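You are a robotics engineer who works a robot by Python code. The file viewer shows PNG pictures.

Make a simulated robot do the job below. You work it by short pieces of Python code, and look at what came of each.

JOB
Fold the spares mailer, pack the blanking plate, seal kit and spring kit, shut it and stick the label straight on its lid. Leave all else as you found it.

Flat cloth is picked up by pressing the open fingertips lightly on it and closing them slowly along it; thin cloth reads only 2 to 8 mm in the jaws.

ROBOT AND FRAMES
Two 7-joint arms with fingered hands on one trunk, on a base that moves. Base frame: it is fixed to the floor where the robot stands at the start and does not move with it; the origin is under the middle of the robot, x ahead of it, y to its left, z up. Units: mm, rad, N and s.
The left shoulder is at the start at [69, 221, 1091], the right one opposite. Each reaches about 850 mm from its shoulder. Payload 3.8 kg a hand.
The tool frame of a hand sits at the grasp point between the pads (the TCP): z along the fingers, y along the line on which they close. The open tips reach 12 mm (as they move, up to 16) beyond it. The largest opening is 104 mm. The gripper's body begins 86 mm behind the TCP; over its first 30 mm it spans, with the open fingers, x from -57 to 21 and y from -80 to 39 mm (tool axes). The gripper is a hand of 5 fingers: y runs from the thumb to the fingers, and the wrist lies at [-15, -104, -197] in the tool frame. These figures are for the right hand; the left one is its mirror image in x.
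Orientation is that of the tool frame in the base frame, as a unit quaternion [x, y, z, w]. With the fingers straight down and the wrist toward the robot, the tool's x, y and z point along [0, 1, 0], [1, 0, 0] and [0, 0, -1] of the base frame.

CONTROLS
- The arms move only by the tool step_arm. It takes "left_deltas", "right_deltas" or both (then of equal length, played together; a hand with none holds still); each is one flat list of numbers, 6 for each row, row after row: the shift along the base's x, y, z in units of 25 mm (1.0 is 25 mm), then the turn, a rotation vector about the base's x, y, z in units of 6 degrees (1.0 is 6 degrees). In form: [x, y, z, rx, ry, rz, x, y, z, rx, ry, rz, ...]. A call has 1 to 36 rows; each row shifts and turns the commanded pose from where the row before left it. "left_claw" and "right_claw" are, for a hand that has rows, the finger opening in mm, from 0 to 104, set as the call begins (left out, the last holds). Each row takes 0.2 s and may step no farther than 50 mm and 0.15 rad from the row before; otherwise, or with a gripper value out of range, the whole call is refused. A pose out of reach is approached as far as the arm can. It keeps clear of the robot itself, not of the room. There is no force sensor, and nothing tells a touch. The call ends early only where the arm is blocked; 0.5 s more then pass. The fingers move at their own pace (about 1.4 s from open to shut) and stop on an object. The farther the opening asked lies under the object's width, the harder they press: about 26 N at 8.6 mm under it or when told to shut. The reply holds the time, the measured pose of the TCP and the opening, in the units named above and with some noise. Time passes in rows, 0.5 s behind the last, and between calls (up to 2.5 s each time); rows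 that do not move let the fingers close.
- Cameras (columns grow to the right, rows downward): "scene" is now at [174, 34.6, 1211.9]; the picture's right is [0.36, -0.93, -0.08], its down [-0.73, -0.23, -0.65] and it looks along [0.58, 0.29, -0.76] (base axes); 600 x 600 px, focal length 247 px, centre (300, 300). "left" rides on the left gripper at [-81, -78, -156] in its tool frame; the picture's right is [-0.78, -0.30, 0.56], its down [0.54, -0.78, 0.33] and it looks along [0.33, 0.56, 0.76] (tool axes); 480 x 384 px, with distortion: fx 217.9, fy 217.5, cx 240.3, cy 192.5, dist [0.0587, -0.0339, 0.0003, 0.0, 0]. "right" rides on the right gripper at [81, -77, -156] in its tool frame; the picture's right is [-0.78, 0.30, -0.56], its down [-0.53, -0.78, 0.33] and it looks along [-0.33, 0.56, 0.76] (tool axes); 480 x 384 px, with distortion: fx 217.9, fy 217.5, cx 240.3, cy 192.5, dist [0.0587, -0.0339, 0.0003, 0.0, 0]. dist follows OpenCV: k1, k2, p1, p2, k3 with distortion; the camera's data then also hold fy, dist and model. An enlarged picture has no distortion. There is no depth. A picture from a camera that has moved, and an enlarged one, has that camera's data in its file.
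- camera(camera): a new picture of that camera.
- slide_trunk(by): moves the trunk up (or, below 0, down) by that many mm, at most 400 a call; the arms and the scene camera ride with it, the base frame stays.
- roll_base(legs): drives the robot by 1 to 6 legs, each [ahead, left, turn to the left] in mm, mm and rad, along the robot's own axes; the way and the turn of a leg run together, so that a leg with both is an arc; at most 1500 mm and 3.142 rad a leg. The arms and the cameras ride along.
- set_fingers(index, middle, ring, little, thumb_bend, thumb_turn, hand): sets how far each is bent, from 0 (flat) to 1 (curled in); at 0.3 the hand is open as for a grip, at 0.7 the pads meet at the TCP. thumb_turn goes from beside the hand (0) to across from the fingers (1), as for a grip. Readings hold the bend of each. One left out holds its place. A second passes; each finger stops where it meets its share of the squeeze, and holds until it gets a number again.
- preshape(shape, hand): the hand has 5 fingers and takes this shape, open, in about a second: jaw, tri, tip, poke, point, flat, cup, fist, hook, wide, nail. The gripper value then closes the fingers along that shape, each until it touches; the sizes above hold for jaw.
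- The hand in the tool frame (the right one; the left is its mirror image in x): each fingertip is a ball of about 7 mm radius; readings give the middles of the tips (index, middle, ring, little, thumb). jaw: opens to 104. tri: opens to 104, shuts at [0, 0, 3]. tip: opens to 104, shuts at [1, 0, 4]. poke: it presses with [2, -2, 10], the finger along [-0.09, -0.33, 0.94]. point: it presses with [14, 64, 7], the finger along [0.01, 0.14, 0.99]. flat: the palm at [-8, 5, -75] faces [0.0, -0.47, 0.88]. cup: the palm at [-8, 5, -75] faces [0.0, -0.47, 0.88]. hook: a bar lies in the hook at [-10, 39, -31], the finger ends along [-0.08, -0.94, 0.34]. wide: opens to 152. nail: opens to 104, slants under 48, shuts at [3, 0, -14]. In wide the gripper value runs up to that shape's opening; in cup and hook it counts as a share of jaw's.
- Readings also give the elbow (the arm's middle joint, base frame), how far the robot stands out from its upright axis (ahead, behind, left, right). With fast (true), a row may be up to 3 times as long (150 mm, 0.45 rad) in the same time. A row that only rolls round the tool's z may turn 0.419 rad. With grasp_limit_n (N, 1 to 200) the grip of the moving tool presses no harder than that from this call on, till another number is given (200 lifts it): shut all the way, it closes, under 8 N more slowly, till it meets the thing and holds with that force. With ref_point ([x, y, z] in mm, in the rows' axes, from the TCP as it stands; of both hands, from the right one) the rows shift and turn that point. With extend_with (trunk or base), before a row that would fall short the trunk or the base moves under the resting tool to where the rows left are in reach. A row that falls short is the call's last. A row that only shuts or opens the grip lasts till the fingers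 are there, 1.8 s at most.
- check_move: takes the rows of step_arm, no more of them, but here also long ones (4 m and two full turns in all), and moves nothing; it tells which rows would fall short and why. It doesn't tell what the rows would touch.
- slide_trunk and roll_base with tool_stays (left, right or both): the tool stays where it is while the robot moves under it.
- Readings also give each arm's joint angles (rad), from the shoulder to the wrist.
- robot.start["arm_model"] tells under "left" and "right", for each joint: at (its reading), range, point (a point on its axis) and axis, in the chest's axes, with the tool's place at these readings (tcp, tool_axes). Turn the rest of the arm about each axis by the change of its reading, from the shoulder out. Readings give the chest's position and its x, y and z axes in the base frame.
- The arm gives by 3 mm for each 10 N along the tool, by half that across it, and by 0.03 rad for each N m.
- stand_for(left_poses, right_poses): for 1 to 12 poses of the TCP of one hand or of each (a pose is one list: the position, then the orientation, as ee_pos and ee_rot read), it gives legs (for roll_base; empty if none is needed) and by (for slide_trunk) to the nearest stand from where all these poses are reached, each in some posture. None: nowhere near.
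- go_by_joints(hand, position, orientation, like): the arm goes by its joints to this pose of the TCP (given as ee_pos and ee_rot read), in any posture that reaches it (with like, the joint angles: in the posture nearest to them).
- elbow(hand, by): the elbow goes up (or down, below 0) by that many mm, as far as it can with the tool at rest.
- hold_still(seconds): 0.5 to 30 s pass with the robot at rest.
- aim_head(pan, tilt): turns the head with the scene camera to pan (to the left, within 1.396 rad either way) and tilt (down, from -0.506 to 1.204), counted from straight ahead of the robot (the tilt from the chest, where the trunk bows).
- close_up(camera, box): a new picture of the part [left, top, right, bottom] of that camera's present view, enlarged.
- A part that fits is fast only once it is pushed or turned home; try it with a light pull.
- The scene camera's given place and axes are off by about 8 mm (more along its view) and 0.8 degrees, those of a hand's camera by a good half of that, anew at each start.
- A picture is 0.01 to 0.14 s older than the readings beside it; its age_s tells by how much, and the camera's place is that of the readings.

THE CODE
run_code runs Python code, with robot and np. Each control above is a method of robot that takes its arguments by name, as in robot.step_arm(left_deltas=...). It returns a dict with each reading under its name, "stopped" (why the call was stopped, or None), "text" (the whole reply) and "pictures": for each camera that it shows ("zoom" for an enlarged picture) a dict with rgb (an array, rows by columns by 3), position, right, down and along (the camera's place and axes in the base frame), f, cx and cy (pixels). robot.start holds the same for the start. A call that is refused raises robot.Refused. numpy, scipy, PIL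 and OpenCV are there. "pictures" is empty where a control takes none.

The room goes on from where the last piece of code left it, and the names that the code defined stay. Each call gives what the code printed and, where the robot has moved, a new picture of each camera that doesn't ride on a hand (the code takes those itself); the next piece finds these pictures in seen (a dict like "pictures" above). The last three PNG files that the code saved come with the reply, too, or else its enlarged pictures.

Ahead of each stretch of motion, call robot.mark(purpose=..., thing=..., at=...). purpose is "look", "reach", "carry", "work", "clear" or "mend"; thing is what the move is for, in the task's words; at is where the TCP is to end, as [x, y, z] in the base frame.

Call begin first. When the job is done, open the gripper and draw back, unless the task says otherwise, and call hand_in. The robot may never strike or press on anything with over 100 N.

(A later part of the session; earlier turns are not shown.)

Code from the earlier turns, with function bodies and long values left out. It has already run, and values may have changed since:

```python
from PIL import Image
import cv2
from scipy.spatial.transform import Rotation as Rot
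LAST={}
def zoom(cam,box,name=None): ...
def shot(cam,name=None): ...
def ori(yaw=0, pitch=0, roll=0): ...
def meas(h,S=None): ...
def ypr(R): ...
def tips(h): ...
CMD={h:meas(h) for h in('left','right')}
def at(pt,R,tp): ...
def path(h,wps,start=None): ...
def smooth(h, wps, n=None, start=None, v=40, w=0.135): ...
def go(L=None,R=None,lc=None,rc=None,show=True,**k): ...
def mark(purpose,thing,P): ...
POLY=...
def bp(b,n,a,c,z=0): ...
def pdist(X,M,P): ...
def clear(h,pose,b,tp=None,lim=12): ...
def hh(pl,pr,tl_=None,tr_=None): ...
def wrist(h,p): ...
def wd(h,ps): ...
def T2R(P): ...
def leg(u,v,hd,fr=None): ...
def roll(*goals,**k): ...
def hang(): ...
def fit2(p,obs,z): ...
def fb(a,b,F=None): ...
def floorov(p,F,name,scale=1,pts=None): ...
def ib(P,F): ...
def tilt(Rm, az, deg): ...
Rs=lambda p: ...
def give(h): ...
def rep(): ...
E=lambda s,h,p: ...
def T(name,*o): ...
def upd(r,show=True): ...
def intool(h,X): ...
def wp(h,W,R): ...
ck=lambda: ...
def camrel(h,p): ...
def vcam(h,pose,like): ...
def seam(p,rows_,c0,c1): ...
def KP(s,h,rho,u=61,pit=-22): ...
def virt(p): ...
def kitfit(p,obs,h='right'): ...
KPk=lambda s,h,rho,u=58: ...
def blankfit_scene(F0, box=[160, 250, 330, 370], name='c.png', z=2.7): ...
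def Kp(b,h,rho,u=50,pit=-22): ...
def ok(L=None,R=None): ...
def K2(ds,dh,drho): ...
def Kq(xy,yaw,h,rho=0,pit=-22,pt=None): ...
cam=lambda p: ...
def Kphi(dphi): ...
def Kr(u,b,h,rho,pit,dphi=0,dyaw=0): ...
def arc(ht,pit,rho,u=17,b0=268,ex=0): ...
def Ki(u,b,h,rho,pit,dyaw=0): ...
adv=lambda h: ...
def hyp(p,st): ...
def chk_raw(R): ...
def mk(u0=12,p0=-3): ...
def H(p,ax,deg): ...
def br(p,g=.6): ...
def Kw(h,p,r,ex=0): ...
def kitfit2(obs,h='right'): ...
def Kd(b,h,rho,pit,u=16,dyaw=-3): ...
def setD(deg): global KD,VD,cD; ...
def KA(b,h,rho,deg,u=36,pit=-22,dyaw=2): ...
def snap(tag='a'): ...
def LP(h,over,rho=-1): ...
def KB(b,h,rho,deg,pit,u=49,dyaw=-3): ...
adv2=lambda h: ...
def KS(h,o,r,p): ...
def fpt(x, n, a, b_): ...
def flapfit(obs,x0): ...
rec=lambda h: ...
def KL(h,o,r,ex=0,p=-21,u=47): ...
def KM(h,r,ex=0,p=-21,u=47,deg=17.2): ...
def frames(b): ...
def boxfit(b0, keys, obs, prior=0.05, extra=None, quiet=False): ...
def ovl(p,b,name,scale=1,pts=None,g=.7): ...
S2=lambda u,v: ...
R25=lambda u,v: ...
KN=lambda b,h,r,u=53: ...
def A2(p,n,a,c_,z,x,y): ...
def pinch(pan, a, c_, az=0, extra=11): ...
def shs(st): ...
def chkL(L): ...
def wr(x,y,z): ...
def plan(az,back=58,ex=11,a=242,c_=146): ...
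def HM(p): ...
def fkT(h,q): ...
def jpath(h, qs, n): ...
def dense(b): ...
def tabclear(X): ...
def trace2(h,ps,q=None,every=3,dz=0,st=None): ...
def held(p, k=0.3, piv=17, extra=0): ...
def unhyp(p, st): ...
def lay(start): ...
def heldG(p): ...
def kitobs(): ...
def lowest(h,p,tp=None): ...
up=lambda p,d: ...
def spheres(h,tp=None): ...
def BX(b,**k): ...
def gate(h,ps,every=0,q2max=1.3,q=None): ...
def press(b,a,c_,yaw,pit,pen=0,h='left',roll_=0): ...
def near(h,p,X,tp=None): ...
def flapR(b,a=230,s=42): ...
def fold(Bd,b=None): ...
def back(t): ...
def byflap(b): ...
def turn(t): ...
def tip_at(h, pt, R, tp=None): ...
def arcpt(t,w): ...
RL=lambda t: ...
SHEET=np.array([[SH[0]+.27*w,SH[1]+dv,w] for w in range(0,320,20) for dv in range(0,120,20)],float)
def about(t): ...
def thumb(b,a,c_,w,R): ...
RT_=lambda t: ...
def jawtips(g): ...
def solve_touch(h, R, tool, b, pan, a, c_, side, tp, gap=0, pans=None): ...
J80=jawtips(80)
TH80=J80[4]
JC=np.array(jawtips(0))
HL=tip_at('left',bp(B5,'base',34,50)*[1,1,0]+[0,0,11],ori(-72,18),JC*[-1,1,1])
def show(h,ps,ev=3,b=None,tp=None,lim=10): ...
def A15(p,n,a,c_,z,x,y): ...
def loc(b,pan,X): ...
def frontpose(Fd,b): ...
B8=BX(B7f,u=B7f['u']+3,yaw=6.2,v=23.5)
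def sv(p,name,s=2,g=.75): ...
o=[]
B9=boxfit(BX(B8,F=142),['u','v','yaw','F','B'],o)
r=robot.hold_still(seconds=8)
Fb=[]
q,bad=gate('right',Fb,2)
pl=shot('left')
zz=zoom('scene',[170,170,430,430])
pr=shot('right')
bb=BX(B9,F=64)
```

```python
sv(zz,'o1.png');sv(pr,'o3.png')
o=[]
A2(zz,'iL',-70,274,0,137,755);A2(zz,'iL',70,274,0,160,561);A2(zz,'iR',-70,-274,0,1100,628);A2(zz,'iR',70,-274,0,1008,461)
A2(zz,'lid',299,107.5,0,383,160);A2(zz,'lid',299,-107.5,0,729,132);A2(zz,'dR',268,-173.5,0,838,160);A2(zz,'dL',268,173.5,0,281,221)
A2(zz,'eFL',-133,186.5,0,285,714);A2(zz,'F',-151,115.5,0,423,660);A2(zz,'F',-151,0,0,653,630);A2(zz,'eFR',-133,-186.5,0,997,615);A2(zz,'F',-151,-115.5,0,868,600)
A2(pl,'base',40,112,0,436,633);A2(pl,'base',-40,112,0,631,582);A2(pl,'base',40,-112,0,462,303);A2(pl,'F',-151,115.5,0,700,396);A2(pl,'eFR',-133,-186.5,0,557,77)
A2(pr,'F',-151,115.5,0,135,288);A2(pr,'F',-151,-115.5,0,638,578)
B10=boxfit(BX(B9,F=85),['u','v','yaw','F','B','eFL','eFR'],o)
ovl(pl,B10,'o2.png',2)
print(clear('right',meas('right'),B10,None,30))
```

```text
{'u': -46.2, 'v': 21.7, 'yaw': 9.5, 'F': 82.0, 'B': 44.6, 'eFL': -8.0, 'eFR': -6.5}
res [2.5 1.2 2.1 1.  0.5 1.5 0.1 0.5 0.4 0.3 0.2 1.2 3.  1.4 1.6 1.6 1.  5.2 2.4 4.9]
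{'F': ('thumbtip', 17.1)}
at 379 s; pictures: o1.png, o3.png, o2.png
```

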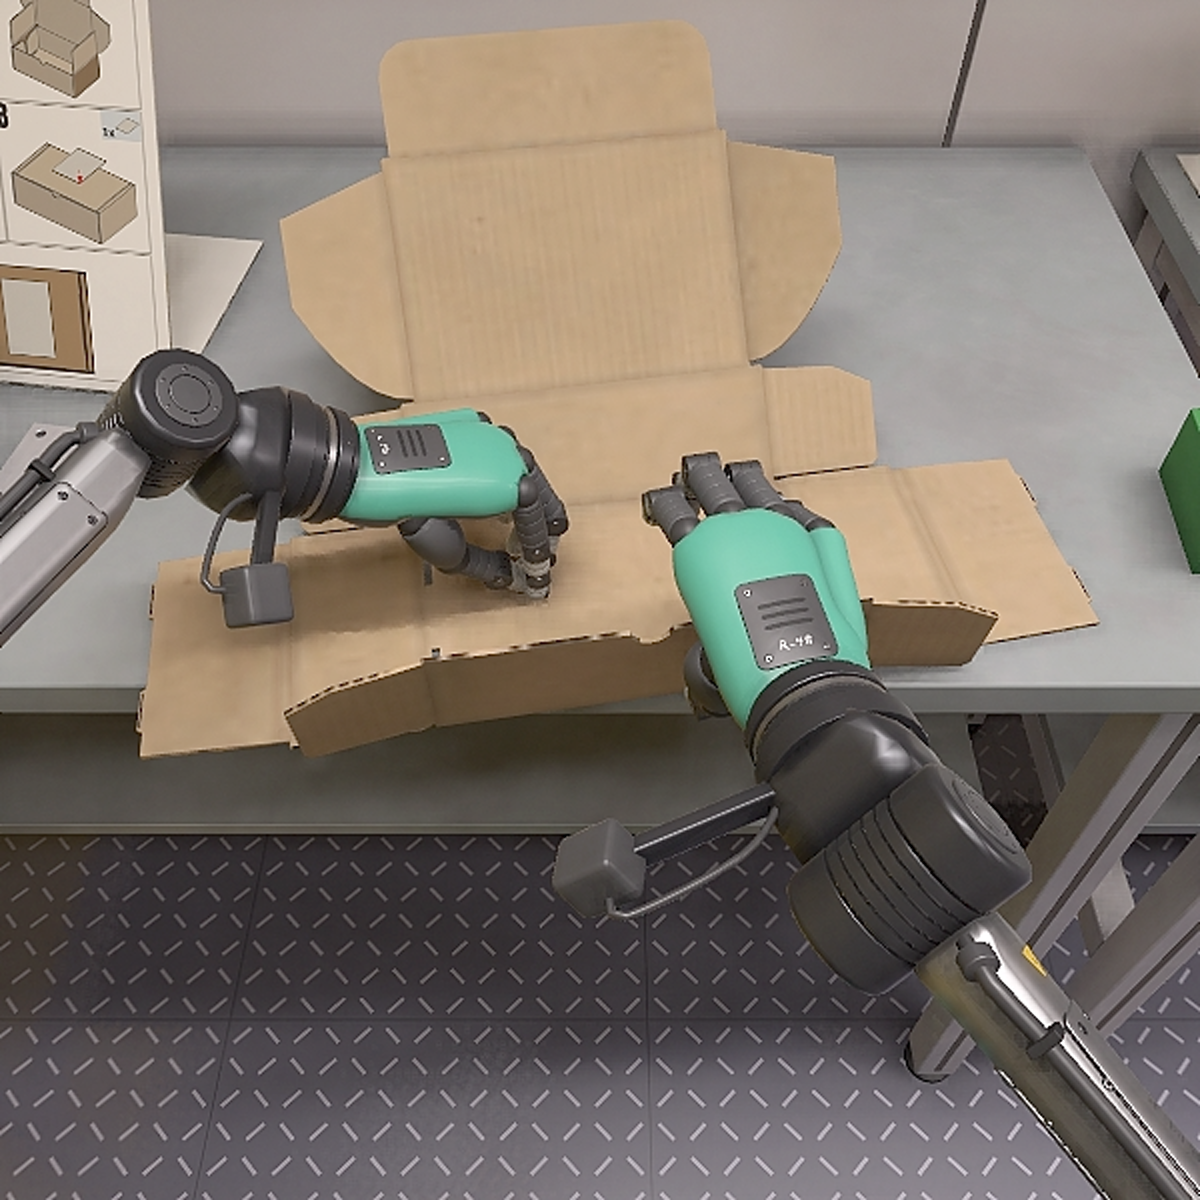

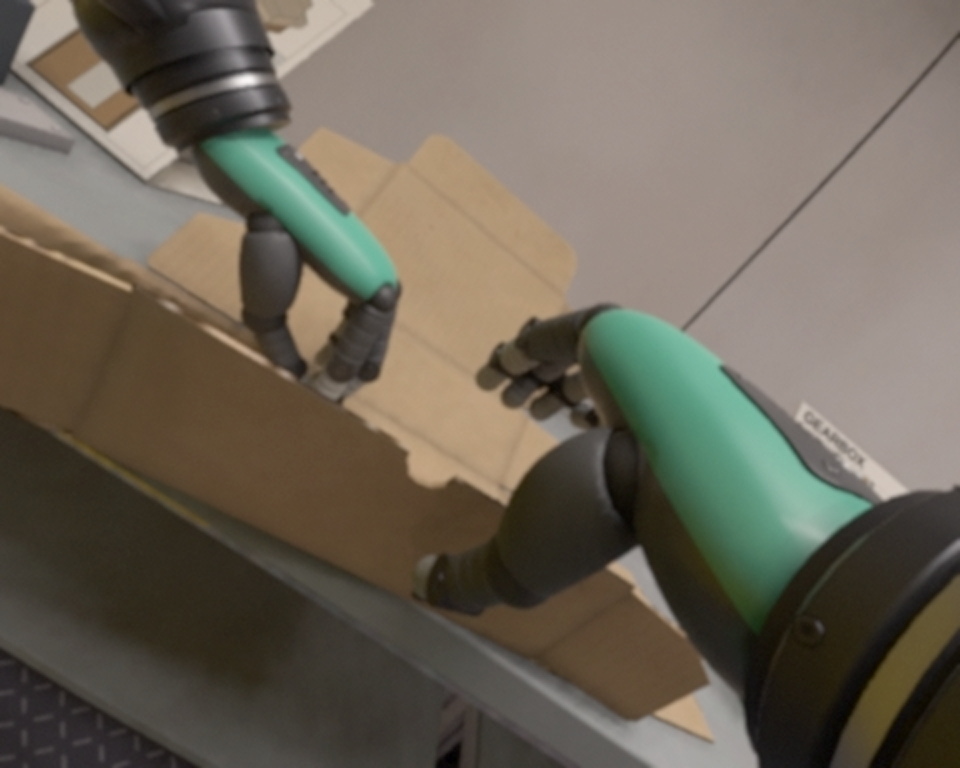

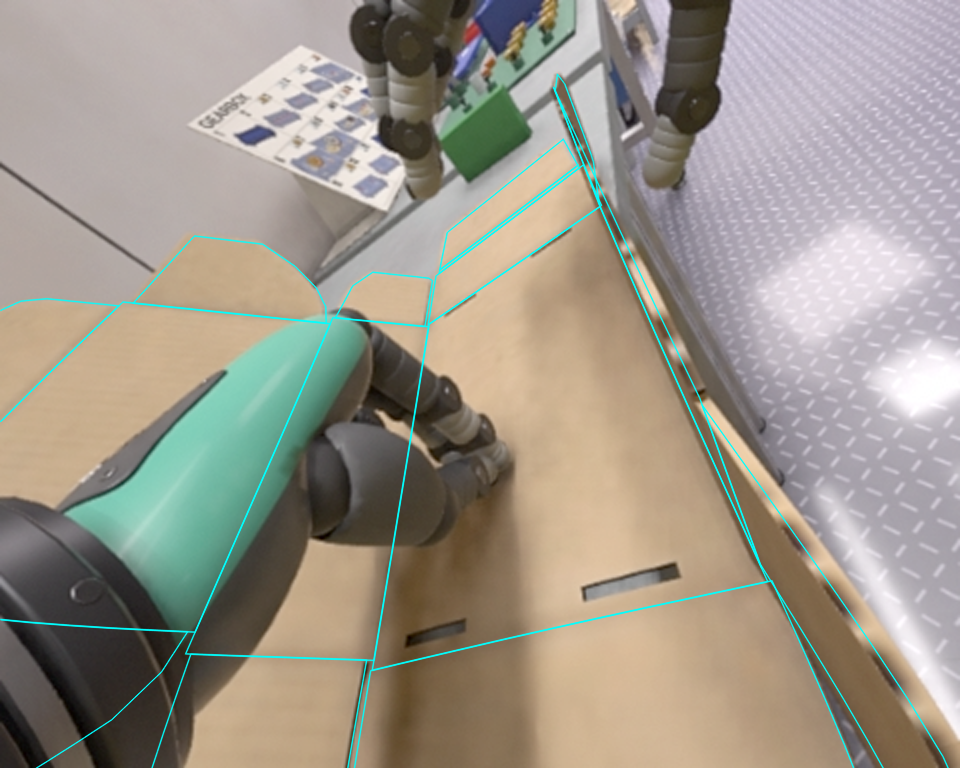

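```python
DISP=np.array([[u,v,w] for u in np.arange(-42,130,8) for v in np.arange(456,575,8) for w in(50,78)],float)
def mv(p,b0,b1,pan='base'):
    M=frames(b1)[pan]@np.linalg.inv(frames(b0)[pan])@HM(p);return M[:3,3],M[:3,:3]
PF=at(bp(B10,'F',-76-50,-42,0),ori(B10['yaw'],14),[0,0,3])
Ra=smooth('right',[(PF[0]+[-3,0,18],ori(11,22)),PF])
show('right',Ra,1,B10,J80,15);print(hh(meas('left'),PF,None,J80),clear('right',PF,B10,jawtips(3),15))
B11=BX(B10,u=-84,v=28,yaw=0)
Rd=path('right',[(*mv(PF,B10,B11),6)],PF)
HL2=tip_at('left',bp(B11,'iL',32,236,0)*[1,1,0]+[0,0,11],ori(-55,22),JC*[-1,1,1])
L0=CMD['left']
Lp=smooth('left',[up(HL,35),(HL[0]+[-10,60,85],ori(-66,19)),(HL2[0]+[0,-25,70],ori(-57,22)),up(HL2,25),up(HL2,2)],n=12)
for i,p in enumerate(Lp): print(i,p[0].round(),clear('left',p,B10,JC,20),clear('left',p,B11,JC,20),near('left',p,DISP,JC),near('left',p,SHEET,JC))
for x in(90,110,125,140): print(x,clear('left',HL2,BX(B11,B=x),JC,60))
gate('left',Lp,4);gate('right',Ra+Rd,3);ok(Lp,Ra+Rd)
```

```text
0 [-121.  -23.   80.] [12. 31.  0.] wr [ 285. -108. 1044.] {}
1 [-124.  -32.   75.] [11. 25.  0.] wr [ 293. -112. 1058.] {}
2 [-124.  -34.   68.] [11. 20.  0.] wr [ 306. -108. 1068.] {}
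3 [-122.  -34.   54.] [10. 14.  0.] wr [ 324. -103. 1069.] {}
('index', 'index', 67) {'F': ('indextip', 0.1)}
0 [-48.  80.  36.] {} {} ('wrist', 202.2) ('wrist', 227.2)
1 [-48.  81.  57.] {} {} ('wrist', 212.1) ('wrist', 233.9)
2 [-52.  95.  79.] {} {} ('wrist', 213.7) ('wrist', 242.9)
3 [-56. 119.  95.] {} {} ('wrist', 208.7) ('palm', 243.6)
4 [-58. 143. 101.] {} {} ('wrist', 198.6) ('palm', 236.8)
5 [-58. 168. 100.] {} {} ('wrist', 183.2) ('littletip', 223.0)
6 [-57. 195.  97.] {} {} ('wrist', 166.8) ('littletip', 204.4)
7 [-56. 221.  93.] {} {} ('wrist', 150.9) ('littletip', 188.8)
8 [-55. 241.  87.] {} {} ('wrist', 137.1) ('littletip', 178.6)
9 [-55. 257.  69.] {} {} ('wrist', 117.6) ('littletip', 168.9)
10 [-55. 266.  43.] {} {} ('palm', 97.0) ('littletip', 160.1)
11 [-55. 266.  19.] {'iL': ('thumbtip', 2.9), 'table': ('thumbtip', 5.5)} {'iL': ('thumbtip', 2.9), 'table': ('thumbtip', 5.5)} ('wrist', 83.0) ('little', 154.0)
90 {'eBL': ('middle', 41.2), 'oL': ('indextip', 27.7), 'sL': ('indextip', 21.8), 'iL': ('thumbtip', 0.9), 'table': ('thumbtip', 3.5)}
110 {'dL': ('index', 56.3), 'eBL': ('index', 30.1), 'oL': ('indextip', 27.7), 'sL': ('indextip', 21.8), 'iL': ('thumbtip', 0.9), 'table': ('thumbtip', 3.5)}
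125 {'dL': ('index', 54.6), 'eBL': ('index', 24.3), 'oL': ('indextip', 27.7), 'sL': ('indextip', 21.8), 'iL': ('thumbtip', 0.9), 'table': ('thumbtip', 3.5)}
140 {'eBL': ('index', 24.0), 'oL': ('indextip', 27.7), 'sL': ('indextip', 21.8), 'iL': ('thumbtip', 0.9), 'table': ('thumbtip', 3.5)}
   0 [  65.   42.  -65.  128.  146. -101. -106.] elbow [-390.  356.  204.] wd [533.]
   4 [  58.   63.  -54.  155.  148. -103.  -87.] elbow [-418.  412.  218.] wd [485.]
   8 [  41.   76.  -36.  153.  163.  -96. -100.] elbow [-460.  447.  222.] wd [489.]
   11 [  36.   70.  -34.  135.  168.  -92. -120.] elbow [-467.  432.  205.] wd [521.]
left end q [  36.   70.  -34.  135.  168.  -92. -120.] bad []
   0 [ -2.  37. -58. 210. -36. -80.  68.] elbow [-559. -280.  136.] wd [360.]
   3 [  14.   34.  -58.  204.  -10. -113.   56.] elbow [-516. -272.  138.] wd [377.]
   6 [   7.   29.  -62.  209.  -25. -120.   65.] elbow [-534. -256.  131.] wd [365.]
   9 [   2.   24.  -67.  212.  -40. -127.   73.] elbow [-551. -241.  127.] wd [356.]
right end q [   2.   24.  -67.  212.  -40. -127.   73.] bad []
check 12 rows: every row is in reach
left fingertips at the last pose, as now bent (base frame): [[530.0, 187.0, 869.0], [537.0, 201.0, 871.0], [548.0, 216.0, 873.0], [555.0, 230.0, 886.0], [530.0, 196.0, 873.0]]
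right fingertips at the last pose, as now bent (base frame): [[554.0, -83.0, 909.0], [559.0, -99.0, 908.0], [565.0, -114.0, 912.0], [565.0, -130.0, 926.0], [469.0, -118.0, 884.0]]
at 379 s; pictures: scene
```

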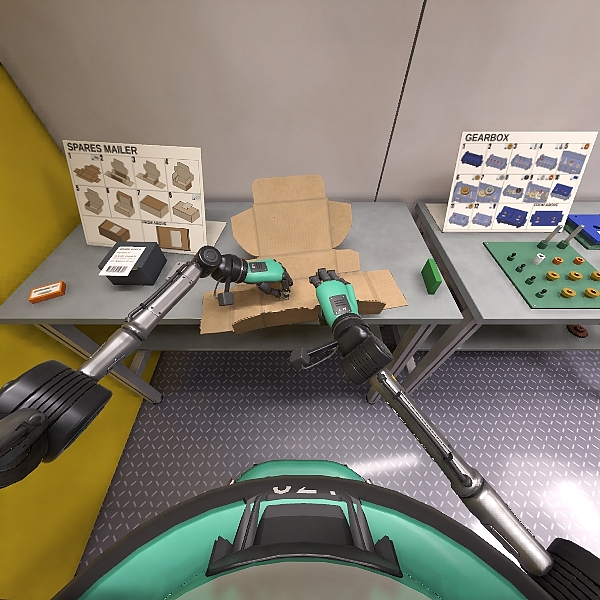

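```python
mark('reach','spares mailer, front wall',PF[0])
go(None,Ra,rc=30,show=False)
go(None,[PF],rc=0)
mark('carry','spares mailer',Rd[-1][0])
go(Lp[:11],[PF]*3+Rd)
pl=shot('left');zz=zoom('scene',[170,170,430,430])
ovl(zz,B11,'o1.png',2,tips('right'));ovl(pl,B11,'o2.png',2)
```

```text
t 382.3 stopped None
  left [-46.7  78.1  14.5] [-72.1  18.5   0. ] err [ 1.3 -2.   5.2] grip 0.0 elbow [-392.  347.  200.] q [  64   39  -64  122  148  -99 -114]
  right [-121.   -34.3   50.6] [ 9.6 15.7  0.3] err [ 0.7 -0.7 -3.2] grip 0.0 elbow [-524. -272.  134.] q [  10   34  -57  204  -13 -108   56]
t 385.2 stopped None
  left [-53.9 264.2  45.8] [-55.2  22.5   0.5] err [ 1.4 -1.5  2.4] grip 0.0 elbow [-471.  440.  211.] q [  36   73  -33  143  167  -93 -113]
  right [-167.9  -13.7   50.8] [-0.2 15.7  0.4] err [-0.3  0.3 -3. ] grip 0.0 elbow [-561. -239.  128.] q [  -2   23  -66  211  -44 -122   74]
at 385 s; pictures: scene, o1.png, o2.png
```

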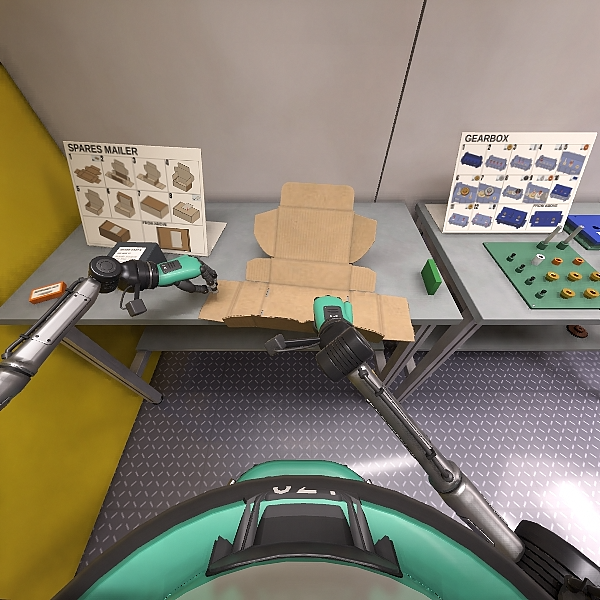

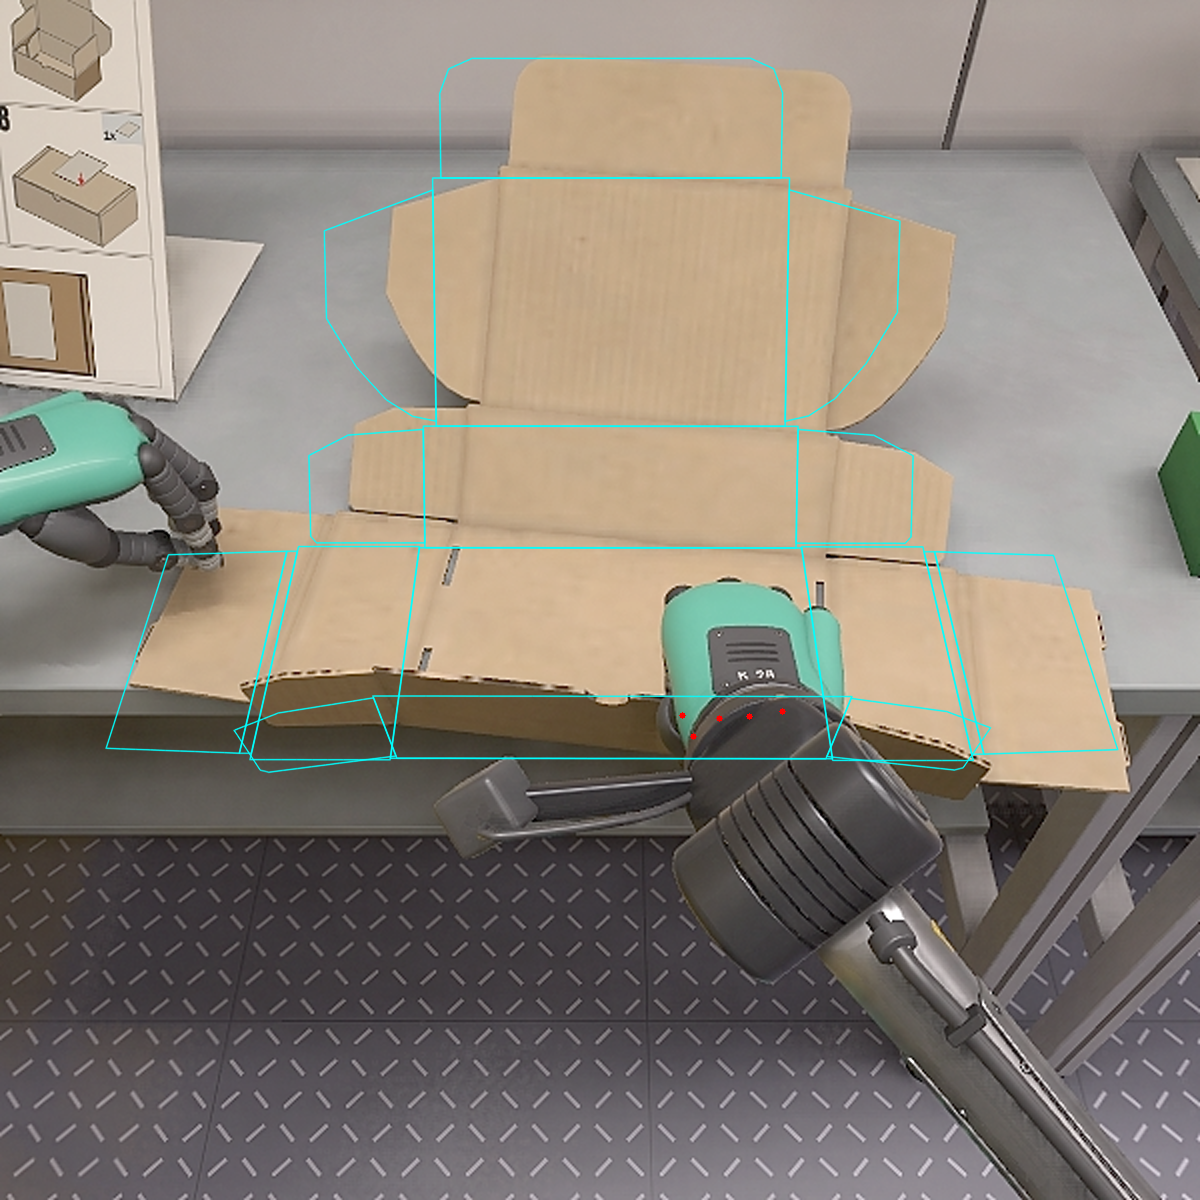

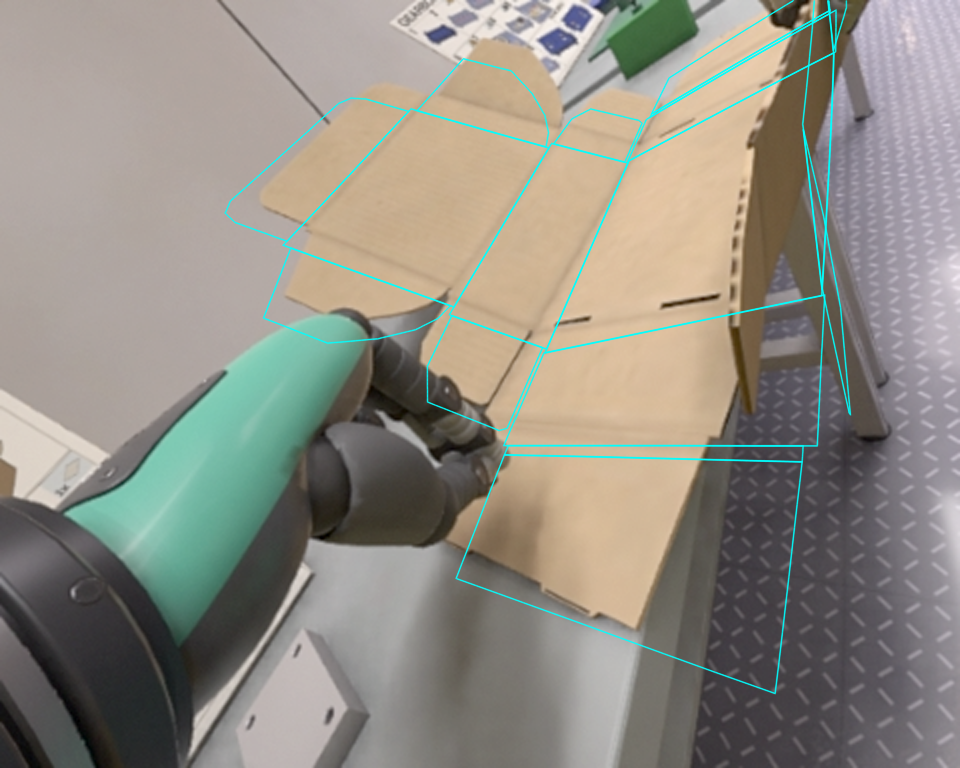

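```python
o=[]
A2(zz,'iL',-70,274,0,130,685);A2(zz,'iR',-70,-274,0,1129,790);A2(zz,'iR',70,-274,0,1090,591)
A2(zz,'lid',299,107.5,0,500,166);A2(zz,'lid',299,-107.5,0,852,190);A2(zz,'dR',268,-173.5,0,955,235);A2(zz,'dL',268,173.5,0,393,208)
A2(zz,'eFL',-133,186.5,0,242,686);A2(zz,'F',-151,115.5,0,388,669);A2(zz,'F',-151,0,0,611,694);A2(zz,'eFR',-133,-186.5,0,990,764)
A2(zz,'base',40,112,0,451,566);A2(zz,'eBR',133,-186.5,0,952,477);A2(zz,'eBL',133,186.5,0,355,427)
A2(pl,'base',40,112,0,574,321);A2(pl,'base',-40,112,0,690,301);A2(pl,'base',40,-112,0,677,128);A2(pl,'iL',-70,274,0,637,628);A2(pl,'dL',268,173.5,0,286,296)
B12=boxfit(BX(B11,yaw=-7,u=-75),['u','v','yaw','F','B','tilt','roll','w'],o)
ovl(zz,B12,'o1.png',1.5,tips('right'));ovl(pl,B12,'o2.png',2)
print(LAST['right_fingertips'],loc(B12,'F',tips('right')))
```

```text
{'u': -77.9, 'v': 18.3, 'yaw': -6.7, 'F': 76.4, 'B': 42.9, 'tilt': 0.8, 'roll': 0.6, 'w': 2.0}
res [1.1 1.  0.5 0.8 0.4 2.1 0.1 0.6 5.8 0.3 2.2 0.5 0.8 1.9 0.8 0.3 1.9 1.  0.2]
[[5.9, 3.8, 4.3], [-12.7, 2.1, 3.3], [-27.0, 1.8, -0.8], [-41.8, 0.8, -12.9], [1.1, -8.0, 1.9]] [[-120.   -35.4    4.3]
 [-120.5  -54.1    4.6]
 [-124.3  -68.4    5.7]
 [-136.   -83.6    5.8]
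 [-121.7  -41.5   -7. ]]
at 385 s; pictures: o1.png, o2.png
```

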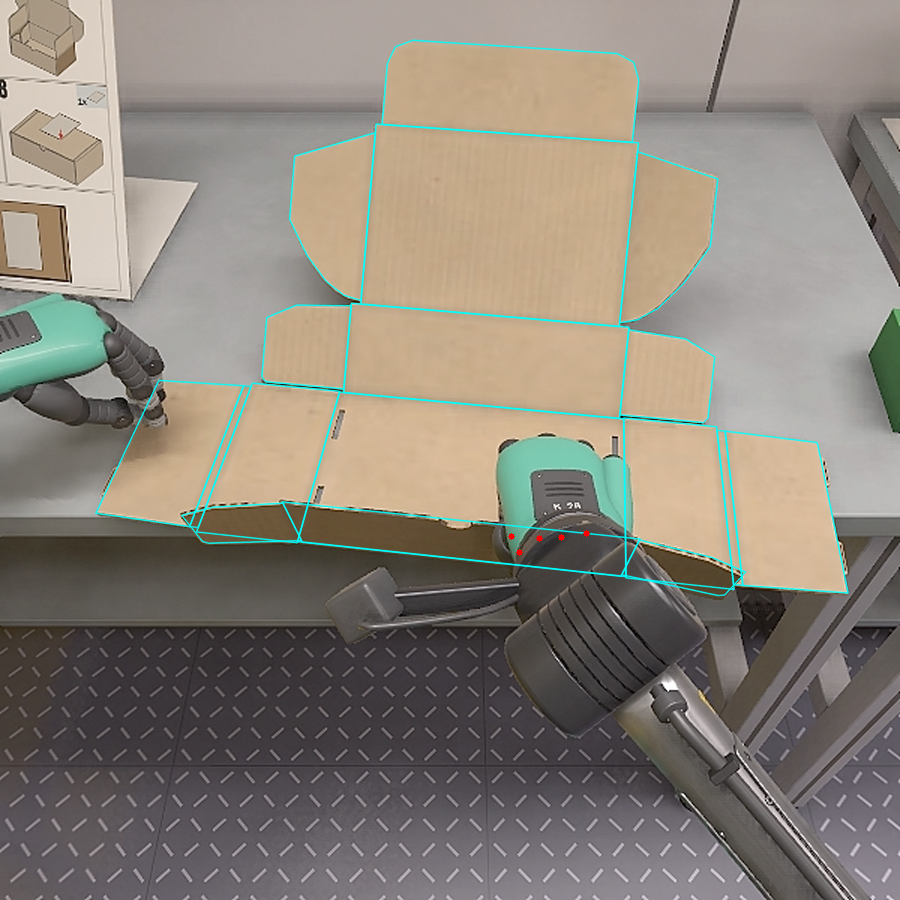

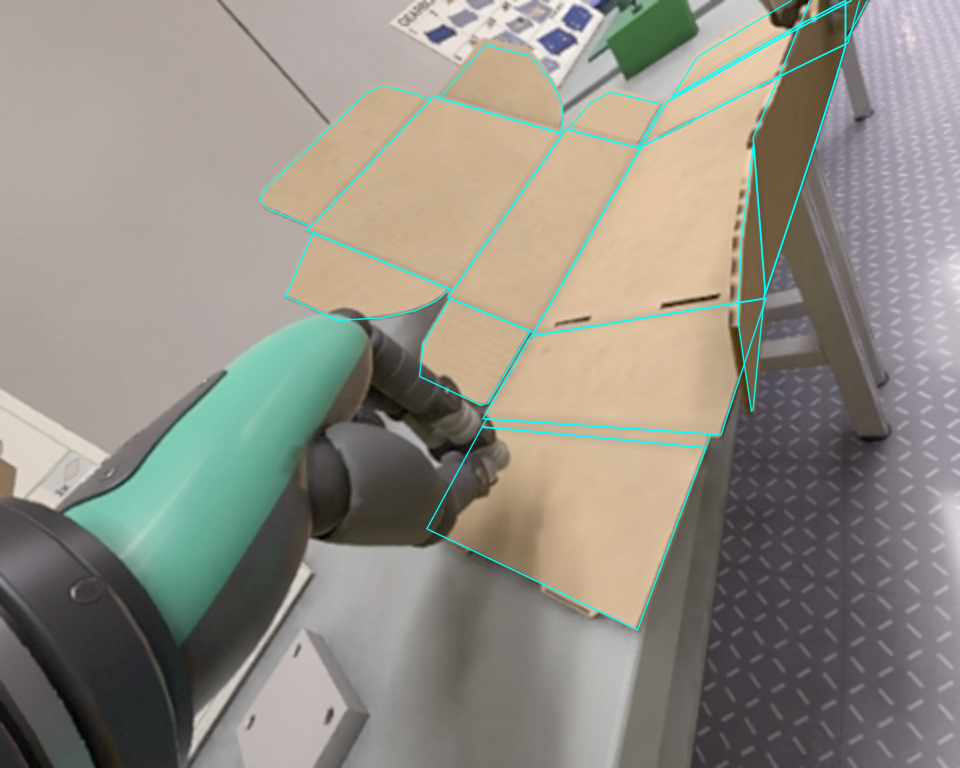

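```python
B12f=BX(B12,tilt=0,roll=0,w=1.35,F=81,B=43.5)
def lidR(b,Bh,gam,beta):
    M=frames(BX(b,B=Bh,lid=0))['lid'][:3,:3];a_,c_,n_=M.T
    R=np.c_[a_,-n_,c_]
    return R@Rot.from_euler('XY',[-gam,-beta],degrees=True).as_matrix()
def hook(b,Bh,gam,beta,g,aa=192,cc=-95):
    tp=jawtips(g);R=lidR(b,Bh,gam,beta);f=frames(b)['lid'];n_=f[:3,2]
    p=at((f@[aa,cc,0,1])[:3],R,tp[1]);X=tp[:4]@R.T+p[0];d=((X-f[:3,3])@n_).max()
    return p[0]-n_*(d+7),R
def score(b,p,g):
    tp=jawtips(g);n,X,r=spheres('right',tp);X=X@p[1].T+p[0];f=frames(b);out={}
    tipm=np.array([any(k.startswith(s) for s in('index','middle','ring','little')) for k in n])
    for k,P in POLY.items():
        d=pdist(X,f[k],P)-r
        if k=='lid': d=d[~tipm]
        if k in('dR','B','eBR'): d=np.where(tipm,d+6,d)
        out[k]=d.min()
    out['table']=lowest('right',p,tp)[1]
    k=min(out,key=out.get);return round(float(out[k]),1),k
R_=lidR(B12f,90,10,15);print(R_.round(2),ypr(R_))
for Bd in(43,70,100,120,137):
    b=BX(B12f,B=Bd,lid=np.interp(Bd,[60,137],[0,15]));res=[]
    for Bh in(Bd+15,Bd,Bd-15,Bd-30):
        for gam in(-10,0,10,20):
            for beta in(0,15,30):
                for g in(35,50,65):
                    p=hook(b,Bh,gam,beta,g);s=score(b,p,g);res.append((s[0],Bh,gam,beta,g,s[1],tuple(T2R(wrist('right',p)).round())))
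    res.sort(reverse=True);print(Bd);[print('  ',x[:6],np.array(x[6])) for x in res[:6]]
```

```text
[[ 0.1  1.   0.3]
 [ 0.2 -0.3  0.9]
 [ 1.  -0.  -0.3]] [-16.7  -0.   75. ]
43
   (10.7, 58, -10, 0, 50, 'dR') [ 557. -335.  971.]
   (10.1, 58, -10, 0, 65, 'eBR') [ 551. -336.  975.]
   (8.6, 43, -10, 15, 65, 'dR') [ 603. -336. 1036.]
   (8.2, 43, -10, 0, 65, 'eBR') [ 565. -337. 1000.]
   (7.4, 43, -10, 0, 50, 'dR') [ 570. -336.  995.]
   (7.2, 58, -10, 15, 65, 'dR') [ 578. -333. 1019.]
70
   (10.4, 85, -10, 0, 50, 'dR') [ 501. -328.  962.]
   (10.2, 85, -10, 0, 65, 'eBR') [ 493. -329.  962.]
   (8.4, 70, -10, 0, 65, 'eBR') [ 495. -329.  991.]
   (7.6, 85, -10, 15, 65, 'dR') [ 498. -324. 1014.]
   (7.6, 70, -10, 15, 65, 'dR') [ 512. -325. 1040.]
   (7.3, 85, 0, 0, 35, 'eBR') [ 474. -305.  964.]
100
   (9.4, 115, -10, 0, 65, 'eBR') [ 440. -323.  918.]
   (9.3, 115, -10, 0, 50, 'dR') [ 446. -322.  921.]
   (9.1, 115, -10, 15, 65, 'dR') [ 418. -315.  965.]
   (7.6, 115, 0, 0, 35, 'eBR') [ 422. -299.  908.]
   (7.1, 100, 0, 0, 65, 'dR') [ 399. -296.  938.]
   (6.9, 100, -10, 0, 65, 'dR') [ 429. -322.  944.]
120
   (10.2, 135, -10, 15, 65, 'dR') [ 384. -311.  910.]
   (6.9, 120, -10, 0, 65, 'dR') [ 404. -319.  896.]
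   (5.5, 120, 0, 15, 65, 'dR') [ 351. -285.  924.]
   (5.2, 135, 0, 15, 35, 'dR') [ 371. -287.  895.]
   (3.7, 120, -10, 15, 65, 'dR') [ 376. -310.  939.]
   (2.6, 135, -10, 15, 50, 'dR') [ 389. -310.  915.]
137
   (-3.4, 137, 0, 15, 50, 'dR') [ 342. -284.  866.]
   (-5.7, 137, -10, 15, 65, 'eFR') [ 357. -308.  883.]
   (-6.8, 137, -10, 15, 50, 'dR') [ 362. -307.  888.]
   (-8.0, 122, 0, 0, 65, 'dR') [ 354. -291.  862.]
   (-8.1, 152, -10, 30, 50, 'eFR') [ 334. -285.  883.]
   (-8.6, 107, -10, 30, 35, 'dR') [ 351. -285.  999.]
at 385 s; pictures: none, as the robot has not moved
```

```python
PAD=jawtips(104).copy();PAD[4]=[44,25,-65]
def hook(b,Bh,gam,beta,tp,aa=192,cc=-95):
    R=lidR(b,Bh,gam,beta);f=frames(b)['lid'];n_=f[:3,2]
    p=at((f@[aa,cc,0,1])[:3],R,tp[1]);X=tp[:4]@R.T+p[0];d=((X-f[:3,3])@n_).max()
    return p[0]-n_*(d+6.5),R
def score(b,p,tp):
    n,X,r=spheres('right',tp);X=X@p[1].T+p[0];f=frames(b);out={}
    tipm=np.array([any(k.startswith(s) for s in('index','middle','ring','little')) for k in n])
    for k,P in POLY.items():
        d=pdist(X,f[k],P)-r
        if k=='lid': d=d[~tipm]
        if k in('dR','B','eBR'): d=np.where(tipm,d+8,d)
        out[k]=d.min()
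    out['table']=lowest('right',p,tp)[1]
    k=min(out,key=out.get);return round(float(out[k]),1),k
for Bd in(43,70,100,120,141):
    b=BX(B12f,B=Bd,lid=np.interp(Bd,[60,141],[0,12]));res=[]
    for Bh in(Bd+15,Bd,Bd-15,Bd-30):
        for gam in(-20,-10,0,10,20,30):
            for beta in(-15,0,15,30):
                p=hook(b,Bh,gam,beta,PAD);s=score(b,p,PAD);w_=wd('right',[p])[0]
                res.append((min(s[0],9)-max(0,w_-590)*.3,s[0],Bh,gam,beta,s[1],w_,tuple(T2R(wrist('right',p)).round())))
    res.sort(reverse=True);print(Bd);[print('  ',x[1:7],np.array(x[7])) for x in res[:7]]
```

```text
43
   (2.8, 13, 0, -15, 'dR', np.float64(588.0)) [ 566. -307. 1057.]
   (1.9, 58, 0, 0, 'dR', np.float64(555.0)) [ 505. -308. 1005.]
   (-0.4, 58, 0, 15, 'dR', np.float64(561.0)) [ 533. -306. 1050.]
   (-0.5, 43, 10, 0, 'dR', np.float64(535.0)) [ 514. -278. 1061.]
   (-0.6, 58, 20, -15, 'eBR', np.float64(501.0)) [ 440. -225.  990.]
   (-0.8, 43, 0, -15, 'eBR', np.float64(543.0)) [ 493. -299. 1005.]
   (-0.9, 58, 10, 0, 'dR', np.float64(522.0)) [ 482. -274. 1022.]
70
   (11.0, 40, -10, 15, 'dR', np.float64(580.0)) [ 561. -334. 1083.]
   (9.7, 40, -10, 0, 'dR', np.float64(560.0)) [ 526. -336. 1047.]
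   (9.4, 55, -20, 0, 'dR', np.float64(583.0)) [ 525. -355. 1002.]
   (9.4, 40, -20, 0, 'dR', np.float64(596.0)) [ 547. -357. 1017.]
   (6.8, 55, -20, 15, 'dR', np.float64(587.0)) [ 551. -352. 1047.]
   (5.5, 70, -20, 0, 'dR', np.float64(581.0)) [ 512. -353.  983.]
   (6.8, 40, -10, 30, 'dR', np.float64(597.0)) [ 593. -319. 1119.]
100
   (11.8, 70, -10, 15, 'dR', np.float64(479.0)) [ 442. -321. 1058.]
   (9.7, 70, -10, 0, 'dR', np.float64(492.0)) [ 430. -325. 1010.]
   (9.4, 85, -20, 0, 'dR', np.float64(536.0)) [ 452. -346.  971.]
   (9.4, 70, -20, 0, 'dR', np.float64(533.0)) [ 463. -347.  995.]
   (9.2, 70, -20, 15, 'dR', np.float64(518.0)) [ 474. -343. 1043.]
   (8.3, 70, 0, 30, 'dR', np.float64(437.0)) [ 429. -274. 1116.]
   (7.8, 100, -20, 0, 'dR', np.float64(546.0)) [ 448. -346.  947.]
120
   (12.1, 90, -10, 15, 'dR', np.float64(448.0)) [ 377. -313. 1008.]
   (10.5, 90, 0, 30, 'dR', np.float64(387.0)) [ 345. -265. 1056.]
   (9.7, 105, -10, 0, 'dR', np.float64(506.0)) [ 381. -320.  922.]
   (9.7, 90, -10, 0, 'dR', np.float64(482.0)) [ 382. -320.  959.]
   (9.6, 90, -20, 15, 'dR', np.float64(482.0)) [ 412. -336. 1006.]
   (9.4, 105, -20, 0, 'dR', np.float64(531.0)) [ 416. -342.  931.]
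   (9.4, 90, -20, 0, 'dR', np.float64(516.0)) [ 418. -342.  957.]
141
   (12.5, 111, -10, 15, 'dR', np.float64(461.0)) [ 331. -308.  935.]
   (10.6, 111, 0, 30, 'dR', np.float64(400.0)) [ 284. -258.  966.]
   (10.1, 111, -20, 15, 'dR', np.float64(481.0)) [ 365. -331.  946.]
   (9.7, 111, -10, 0, 'dR', np.float64(508.0)) [ 353. -316.  891.]
   (9.4, 111, -20, 0, 'dR', np.float64(528.0)) [ 388. -339.  903.]
   (8.2, 111, 0, 15, 'dR', np.float64(445.0)) [ 302. -279.  925.]
   (7.8, 126, -20, 15, 'dR', np.float64(501.0)) [ 362. -330.  914.]
at 385 s; pictures: none, as the robot has not moved
```

```python
HL2=tip_at('left',bp(B12f,'iL',15,238,0)*[1,1,0]+[0,0,11],ori(-58,22),JC*[-1,1,1])
Lp=smooth('left',[up(HL2,12),up(HL2,0)])+[up(HL2,-4),up(HL2,-7)]
print(HL2[0],[clear('left',HL2,BX(B12f,B=x),JC,40) for x in(110,141)]);gate('left',Lp);ok(Lp,None)
mark('reach','spares mailer, left flap (hold down)',HL2[0])
go(Lp,None)
mark('clear','spares mailer, front wall',CMD['right'][0])
r=robot.set_fingers(index=.3,middle=.3,ring=.3,little=.3,thumb_bend=.15,thumb_turn=0,hand='right');upd(r)
print(LAST['right_fingertips'],LAST['right_bend'])
pr=shot('right');sv(pr,'o2.png',1.5)
zz=zoom('scene',[170,170,430,430]);ovl(zz,B12f,'o1.png',1.5,tips('right'))
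```

```text
[-38.5 254.8  16.8] [{'oL': ('indextip', 29.3), 'sL': ('indextip', 23.4), 'iL': ('thumbtip', 1.0), 'table': ('thumbtip', 3.5)}, {'eBL': ('index', 29.2), 'oL': ('indextip', 29.3), 'sL': ('indextip', 23.4), 'iL': ('thumbtip', 1.0), 'table': ('thumbtip', 3.5)}]
left end q [  46.   62.  -38.  121.  168.  -99. -130.] bad []
check 3 rows: every row is in reach
left fingertips at the last pose, as now bent (base frame): [[549.0, 182.0, 860.0], [557.0, 196.0, 862.0], [568.0, 210.0, 864.0], [576.0, 224.0, 877.0], [549.0, 191.0, 864.0]]
t 386.3 stopped None
  left [-36.6 252.1  14.7] [-58.1  22.7   0.4] err [ 1.8 -2.7  4.9] grip 0.0 elbow [-443.  411.  207.] q [  46   62  -37  122  168  -98 -129]
  right [-167.9  -14.1   50.6] [-0.3 15.7  0.4] err [-0.2 -0.1 -3.2] grip 0.0 elbow [-561. -239.  128.] q [  -2   23  -66  211  -45 -122   74]
t 387.6 stopped None
  left [-36.7 254.3  13.5] [-58.   22.6   0.2] err [ 1.7 -0.6  3.7] grip 0.0 elbow [-443.  411.  207.] q [  46   62  -37  122  168  -98 -129]
  right [-167.9  -13.8   50.8] [-0.2 15.7  0.4] err [-0.2  0.2 -3. ] grip 115.8 elbow [-561. -239.  128.] q [  -2   23  -66  211  -44 -122   74]
[[5.8, 52.8, 4.7], [-11.5, 39.7, 7.8], [-27.2, 48.4, 4.4], [-44.3, 47.5, -13.9], [42.6, -72.2, -10.0]] [0.33, 0.43, 0.38, 0.41, 0.19, 0.72]
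at 388 s; pictures: scene, o2.png, o1.png
```

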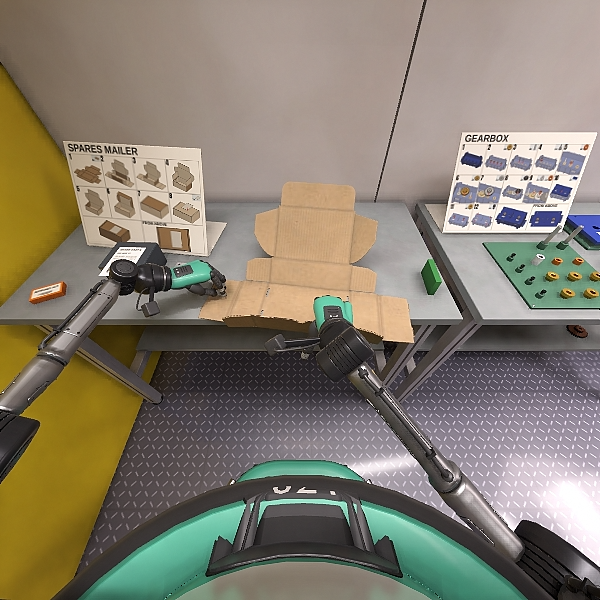

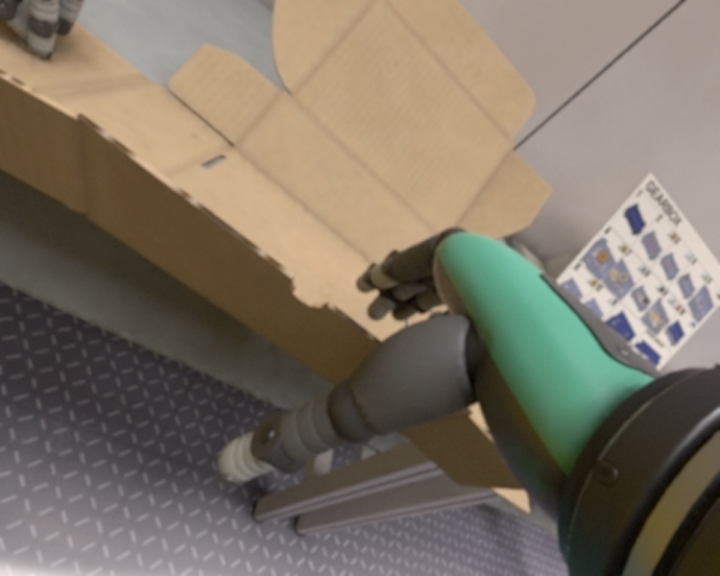

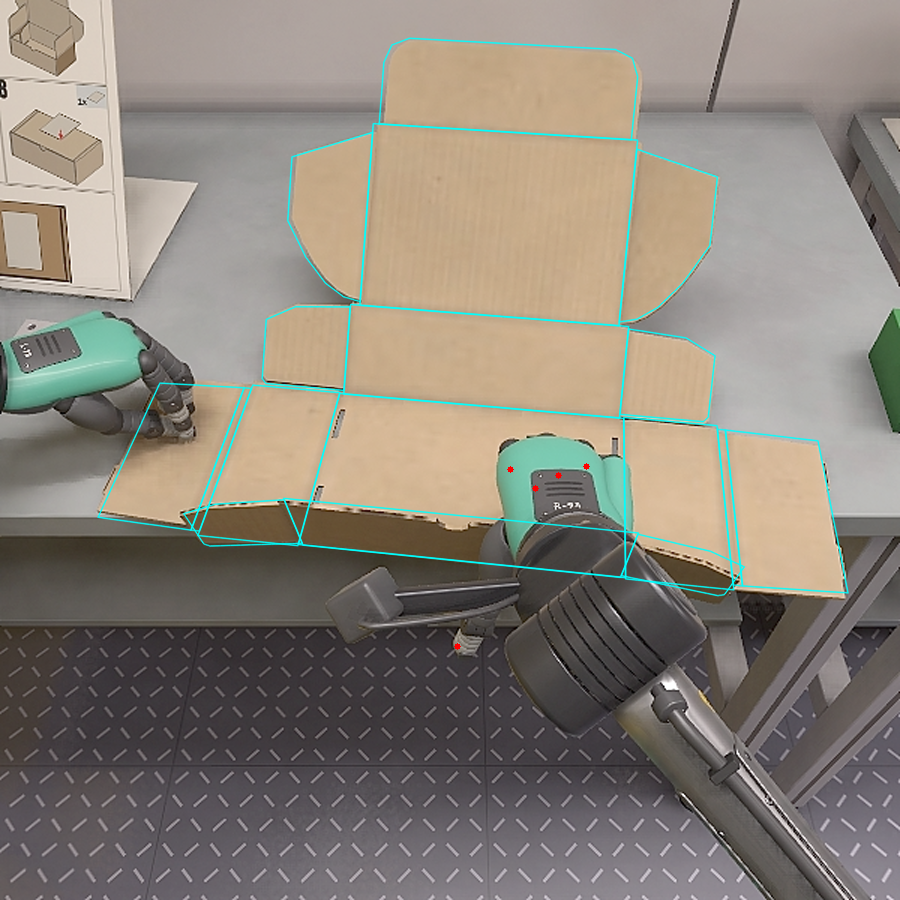

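```python
r=robot.hold_still(seconds=1.5);upd(r)
print(LAST['right_fingertips'],LAST['right_bend'])
pr=shot('right');sv(pr,'o2.png',1.5)
zz=zoom('scene',[170,170,430,430]);ovl(zz,B12f,'o1.png',1.5,tips('right'))
```

```text
t 389.1 stopped None
  left [-36.7 254.4  13.5] [-58.   22.6   0.2] err [ 1.7 -0.5  3.7] grip 0.0 elbow [-443.  411.  207.] q [  46   62  -37  122  168  -98 -129]
  right [-167.9  -13.8   50.8] [-0.2 15.7  0.4] err [-0.2  0.2 -3. ] grip 137.0 elbow [-561. -239.  128.] q [  -2   23  -66  211  -44 -122   74]
[[6.5, 54.6, 3.7], [-10.8, 59.0, 4.4], [-28.3, 60.4, 1.1], [-42.6, 55.1, -18.2], [93.2, -58.4, -48.4]] [0.33, 0.3, 0.3, 0.32, 0.11, 0.31]
at 389 s; pictures: scene, o2.png, o1.png
```

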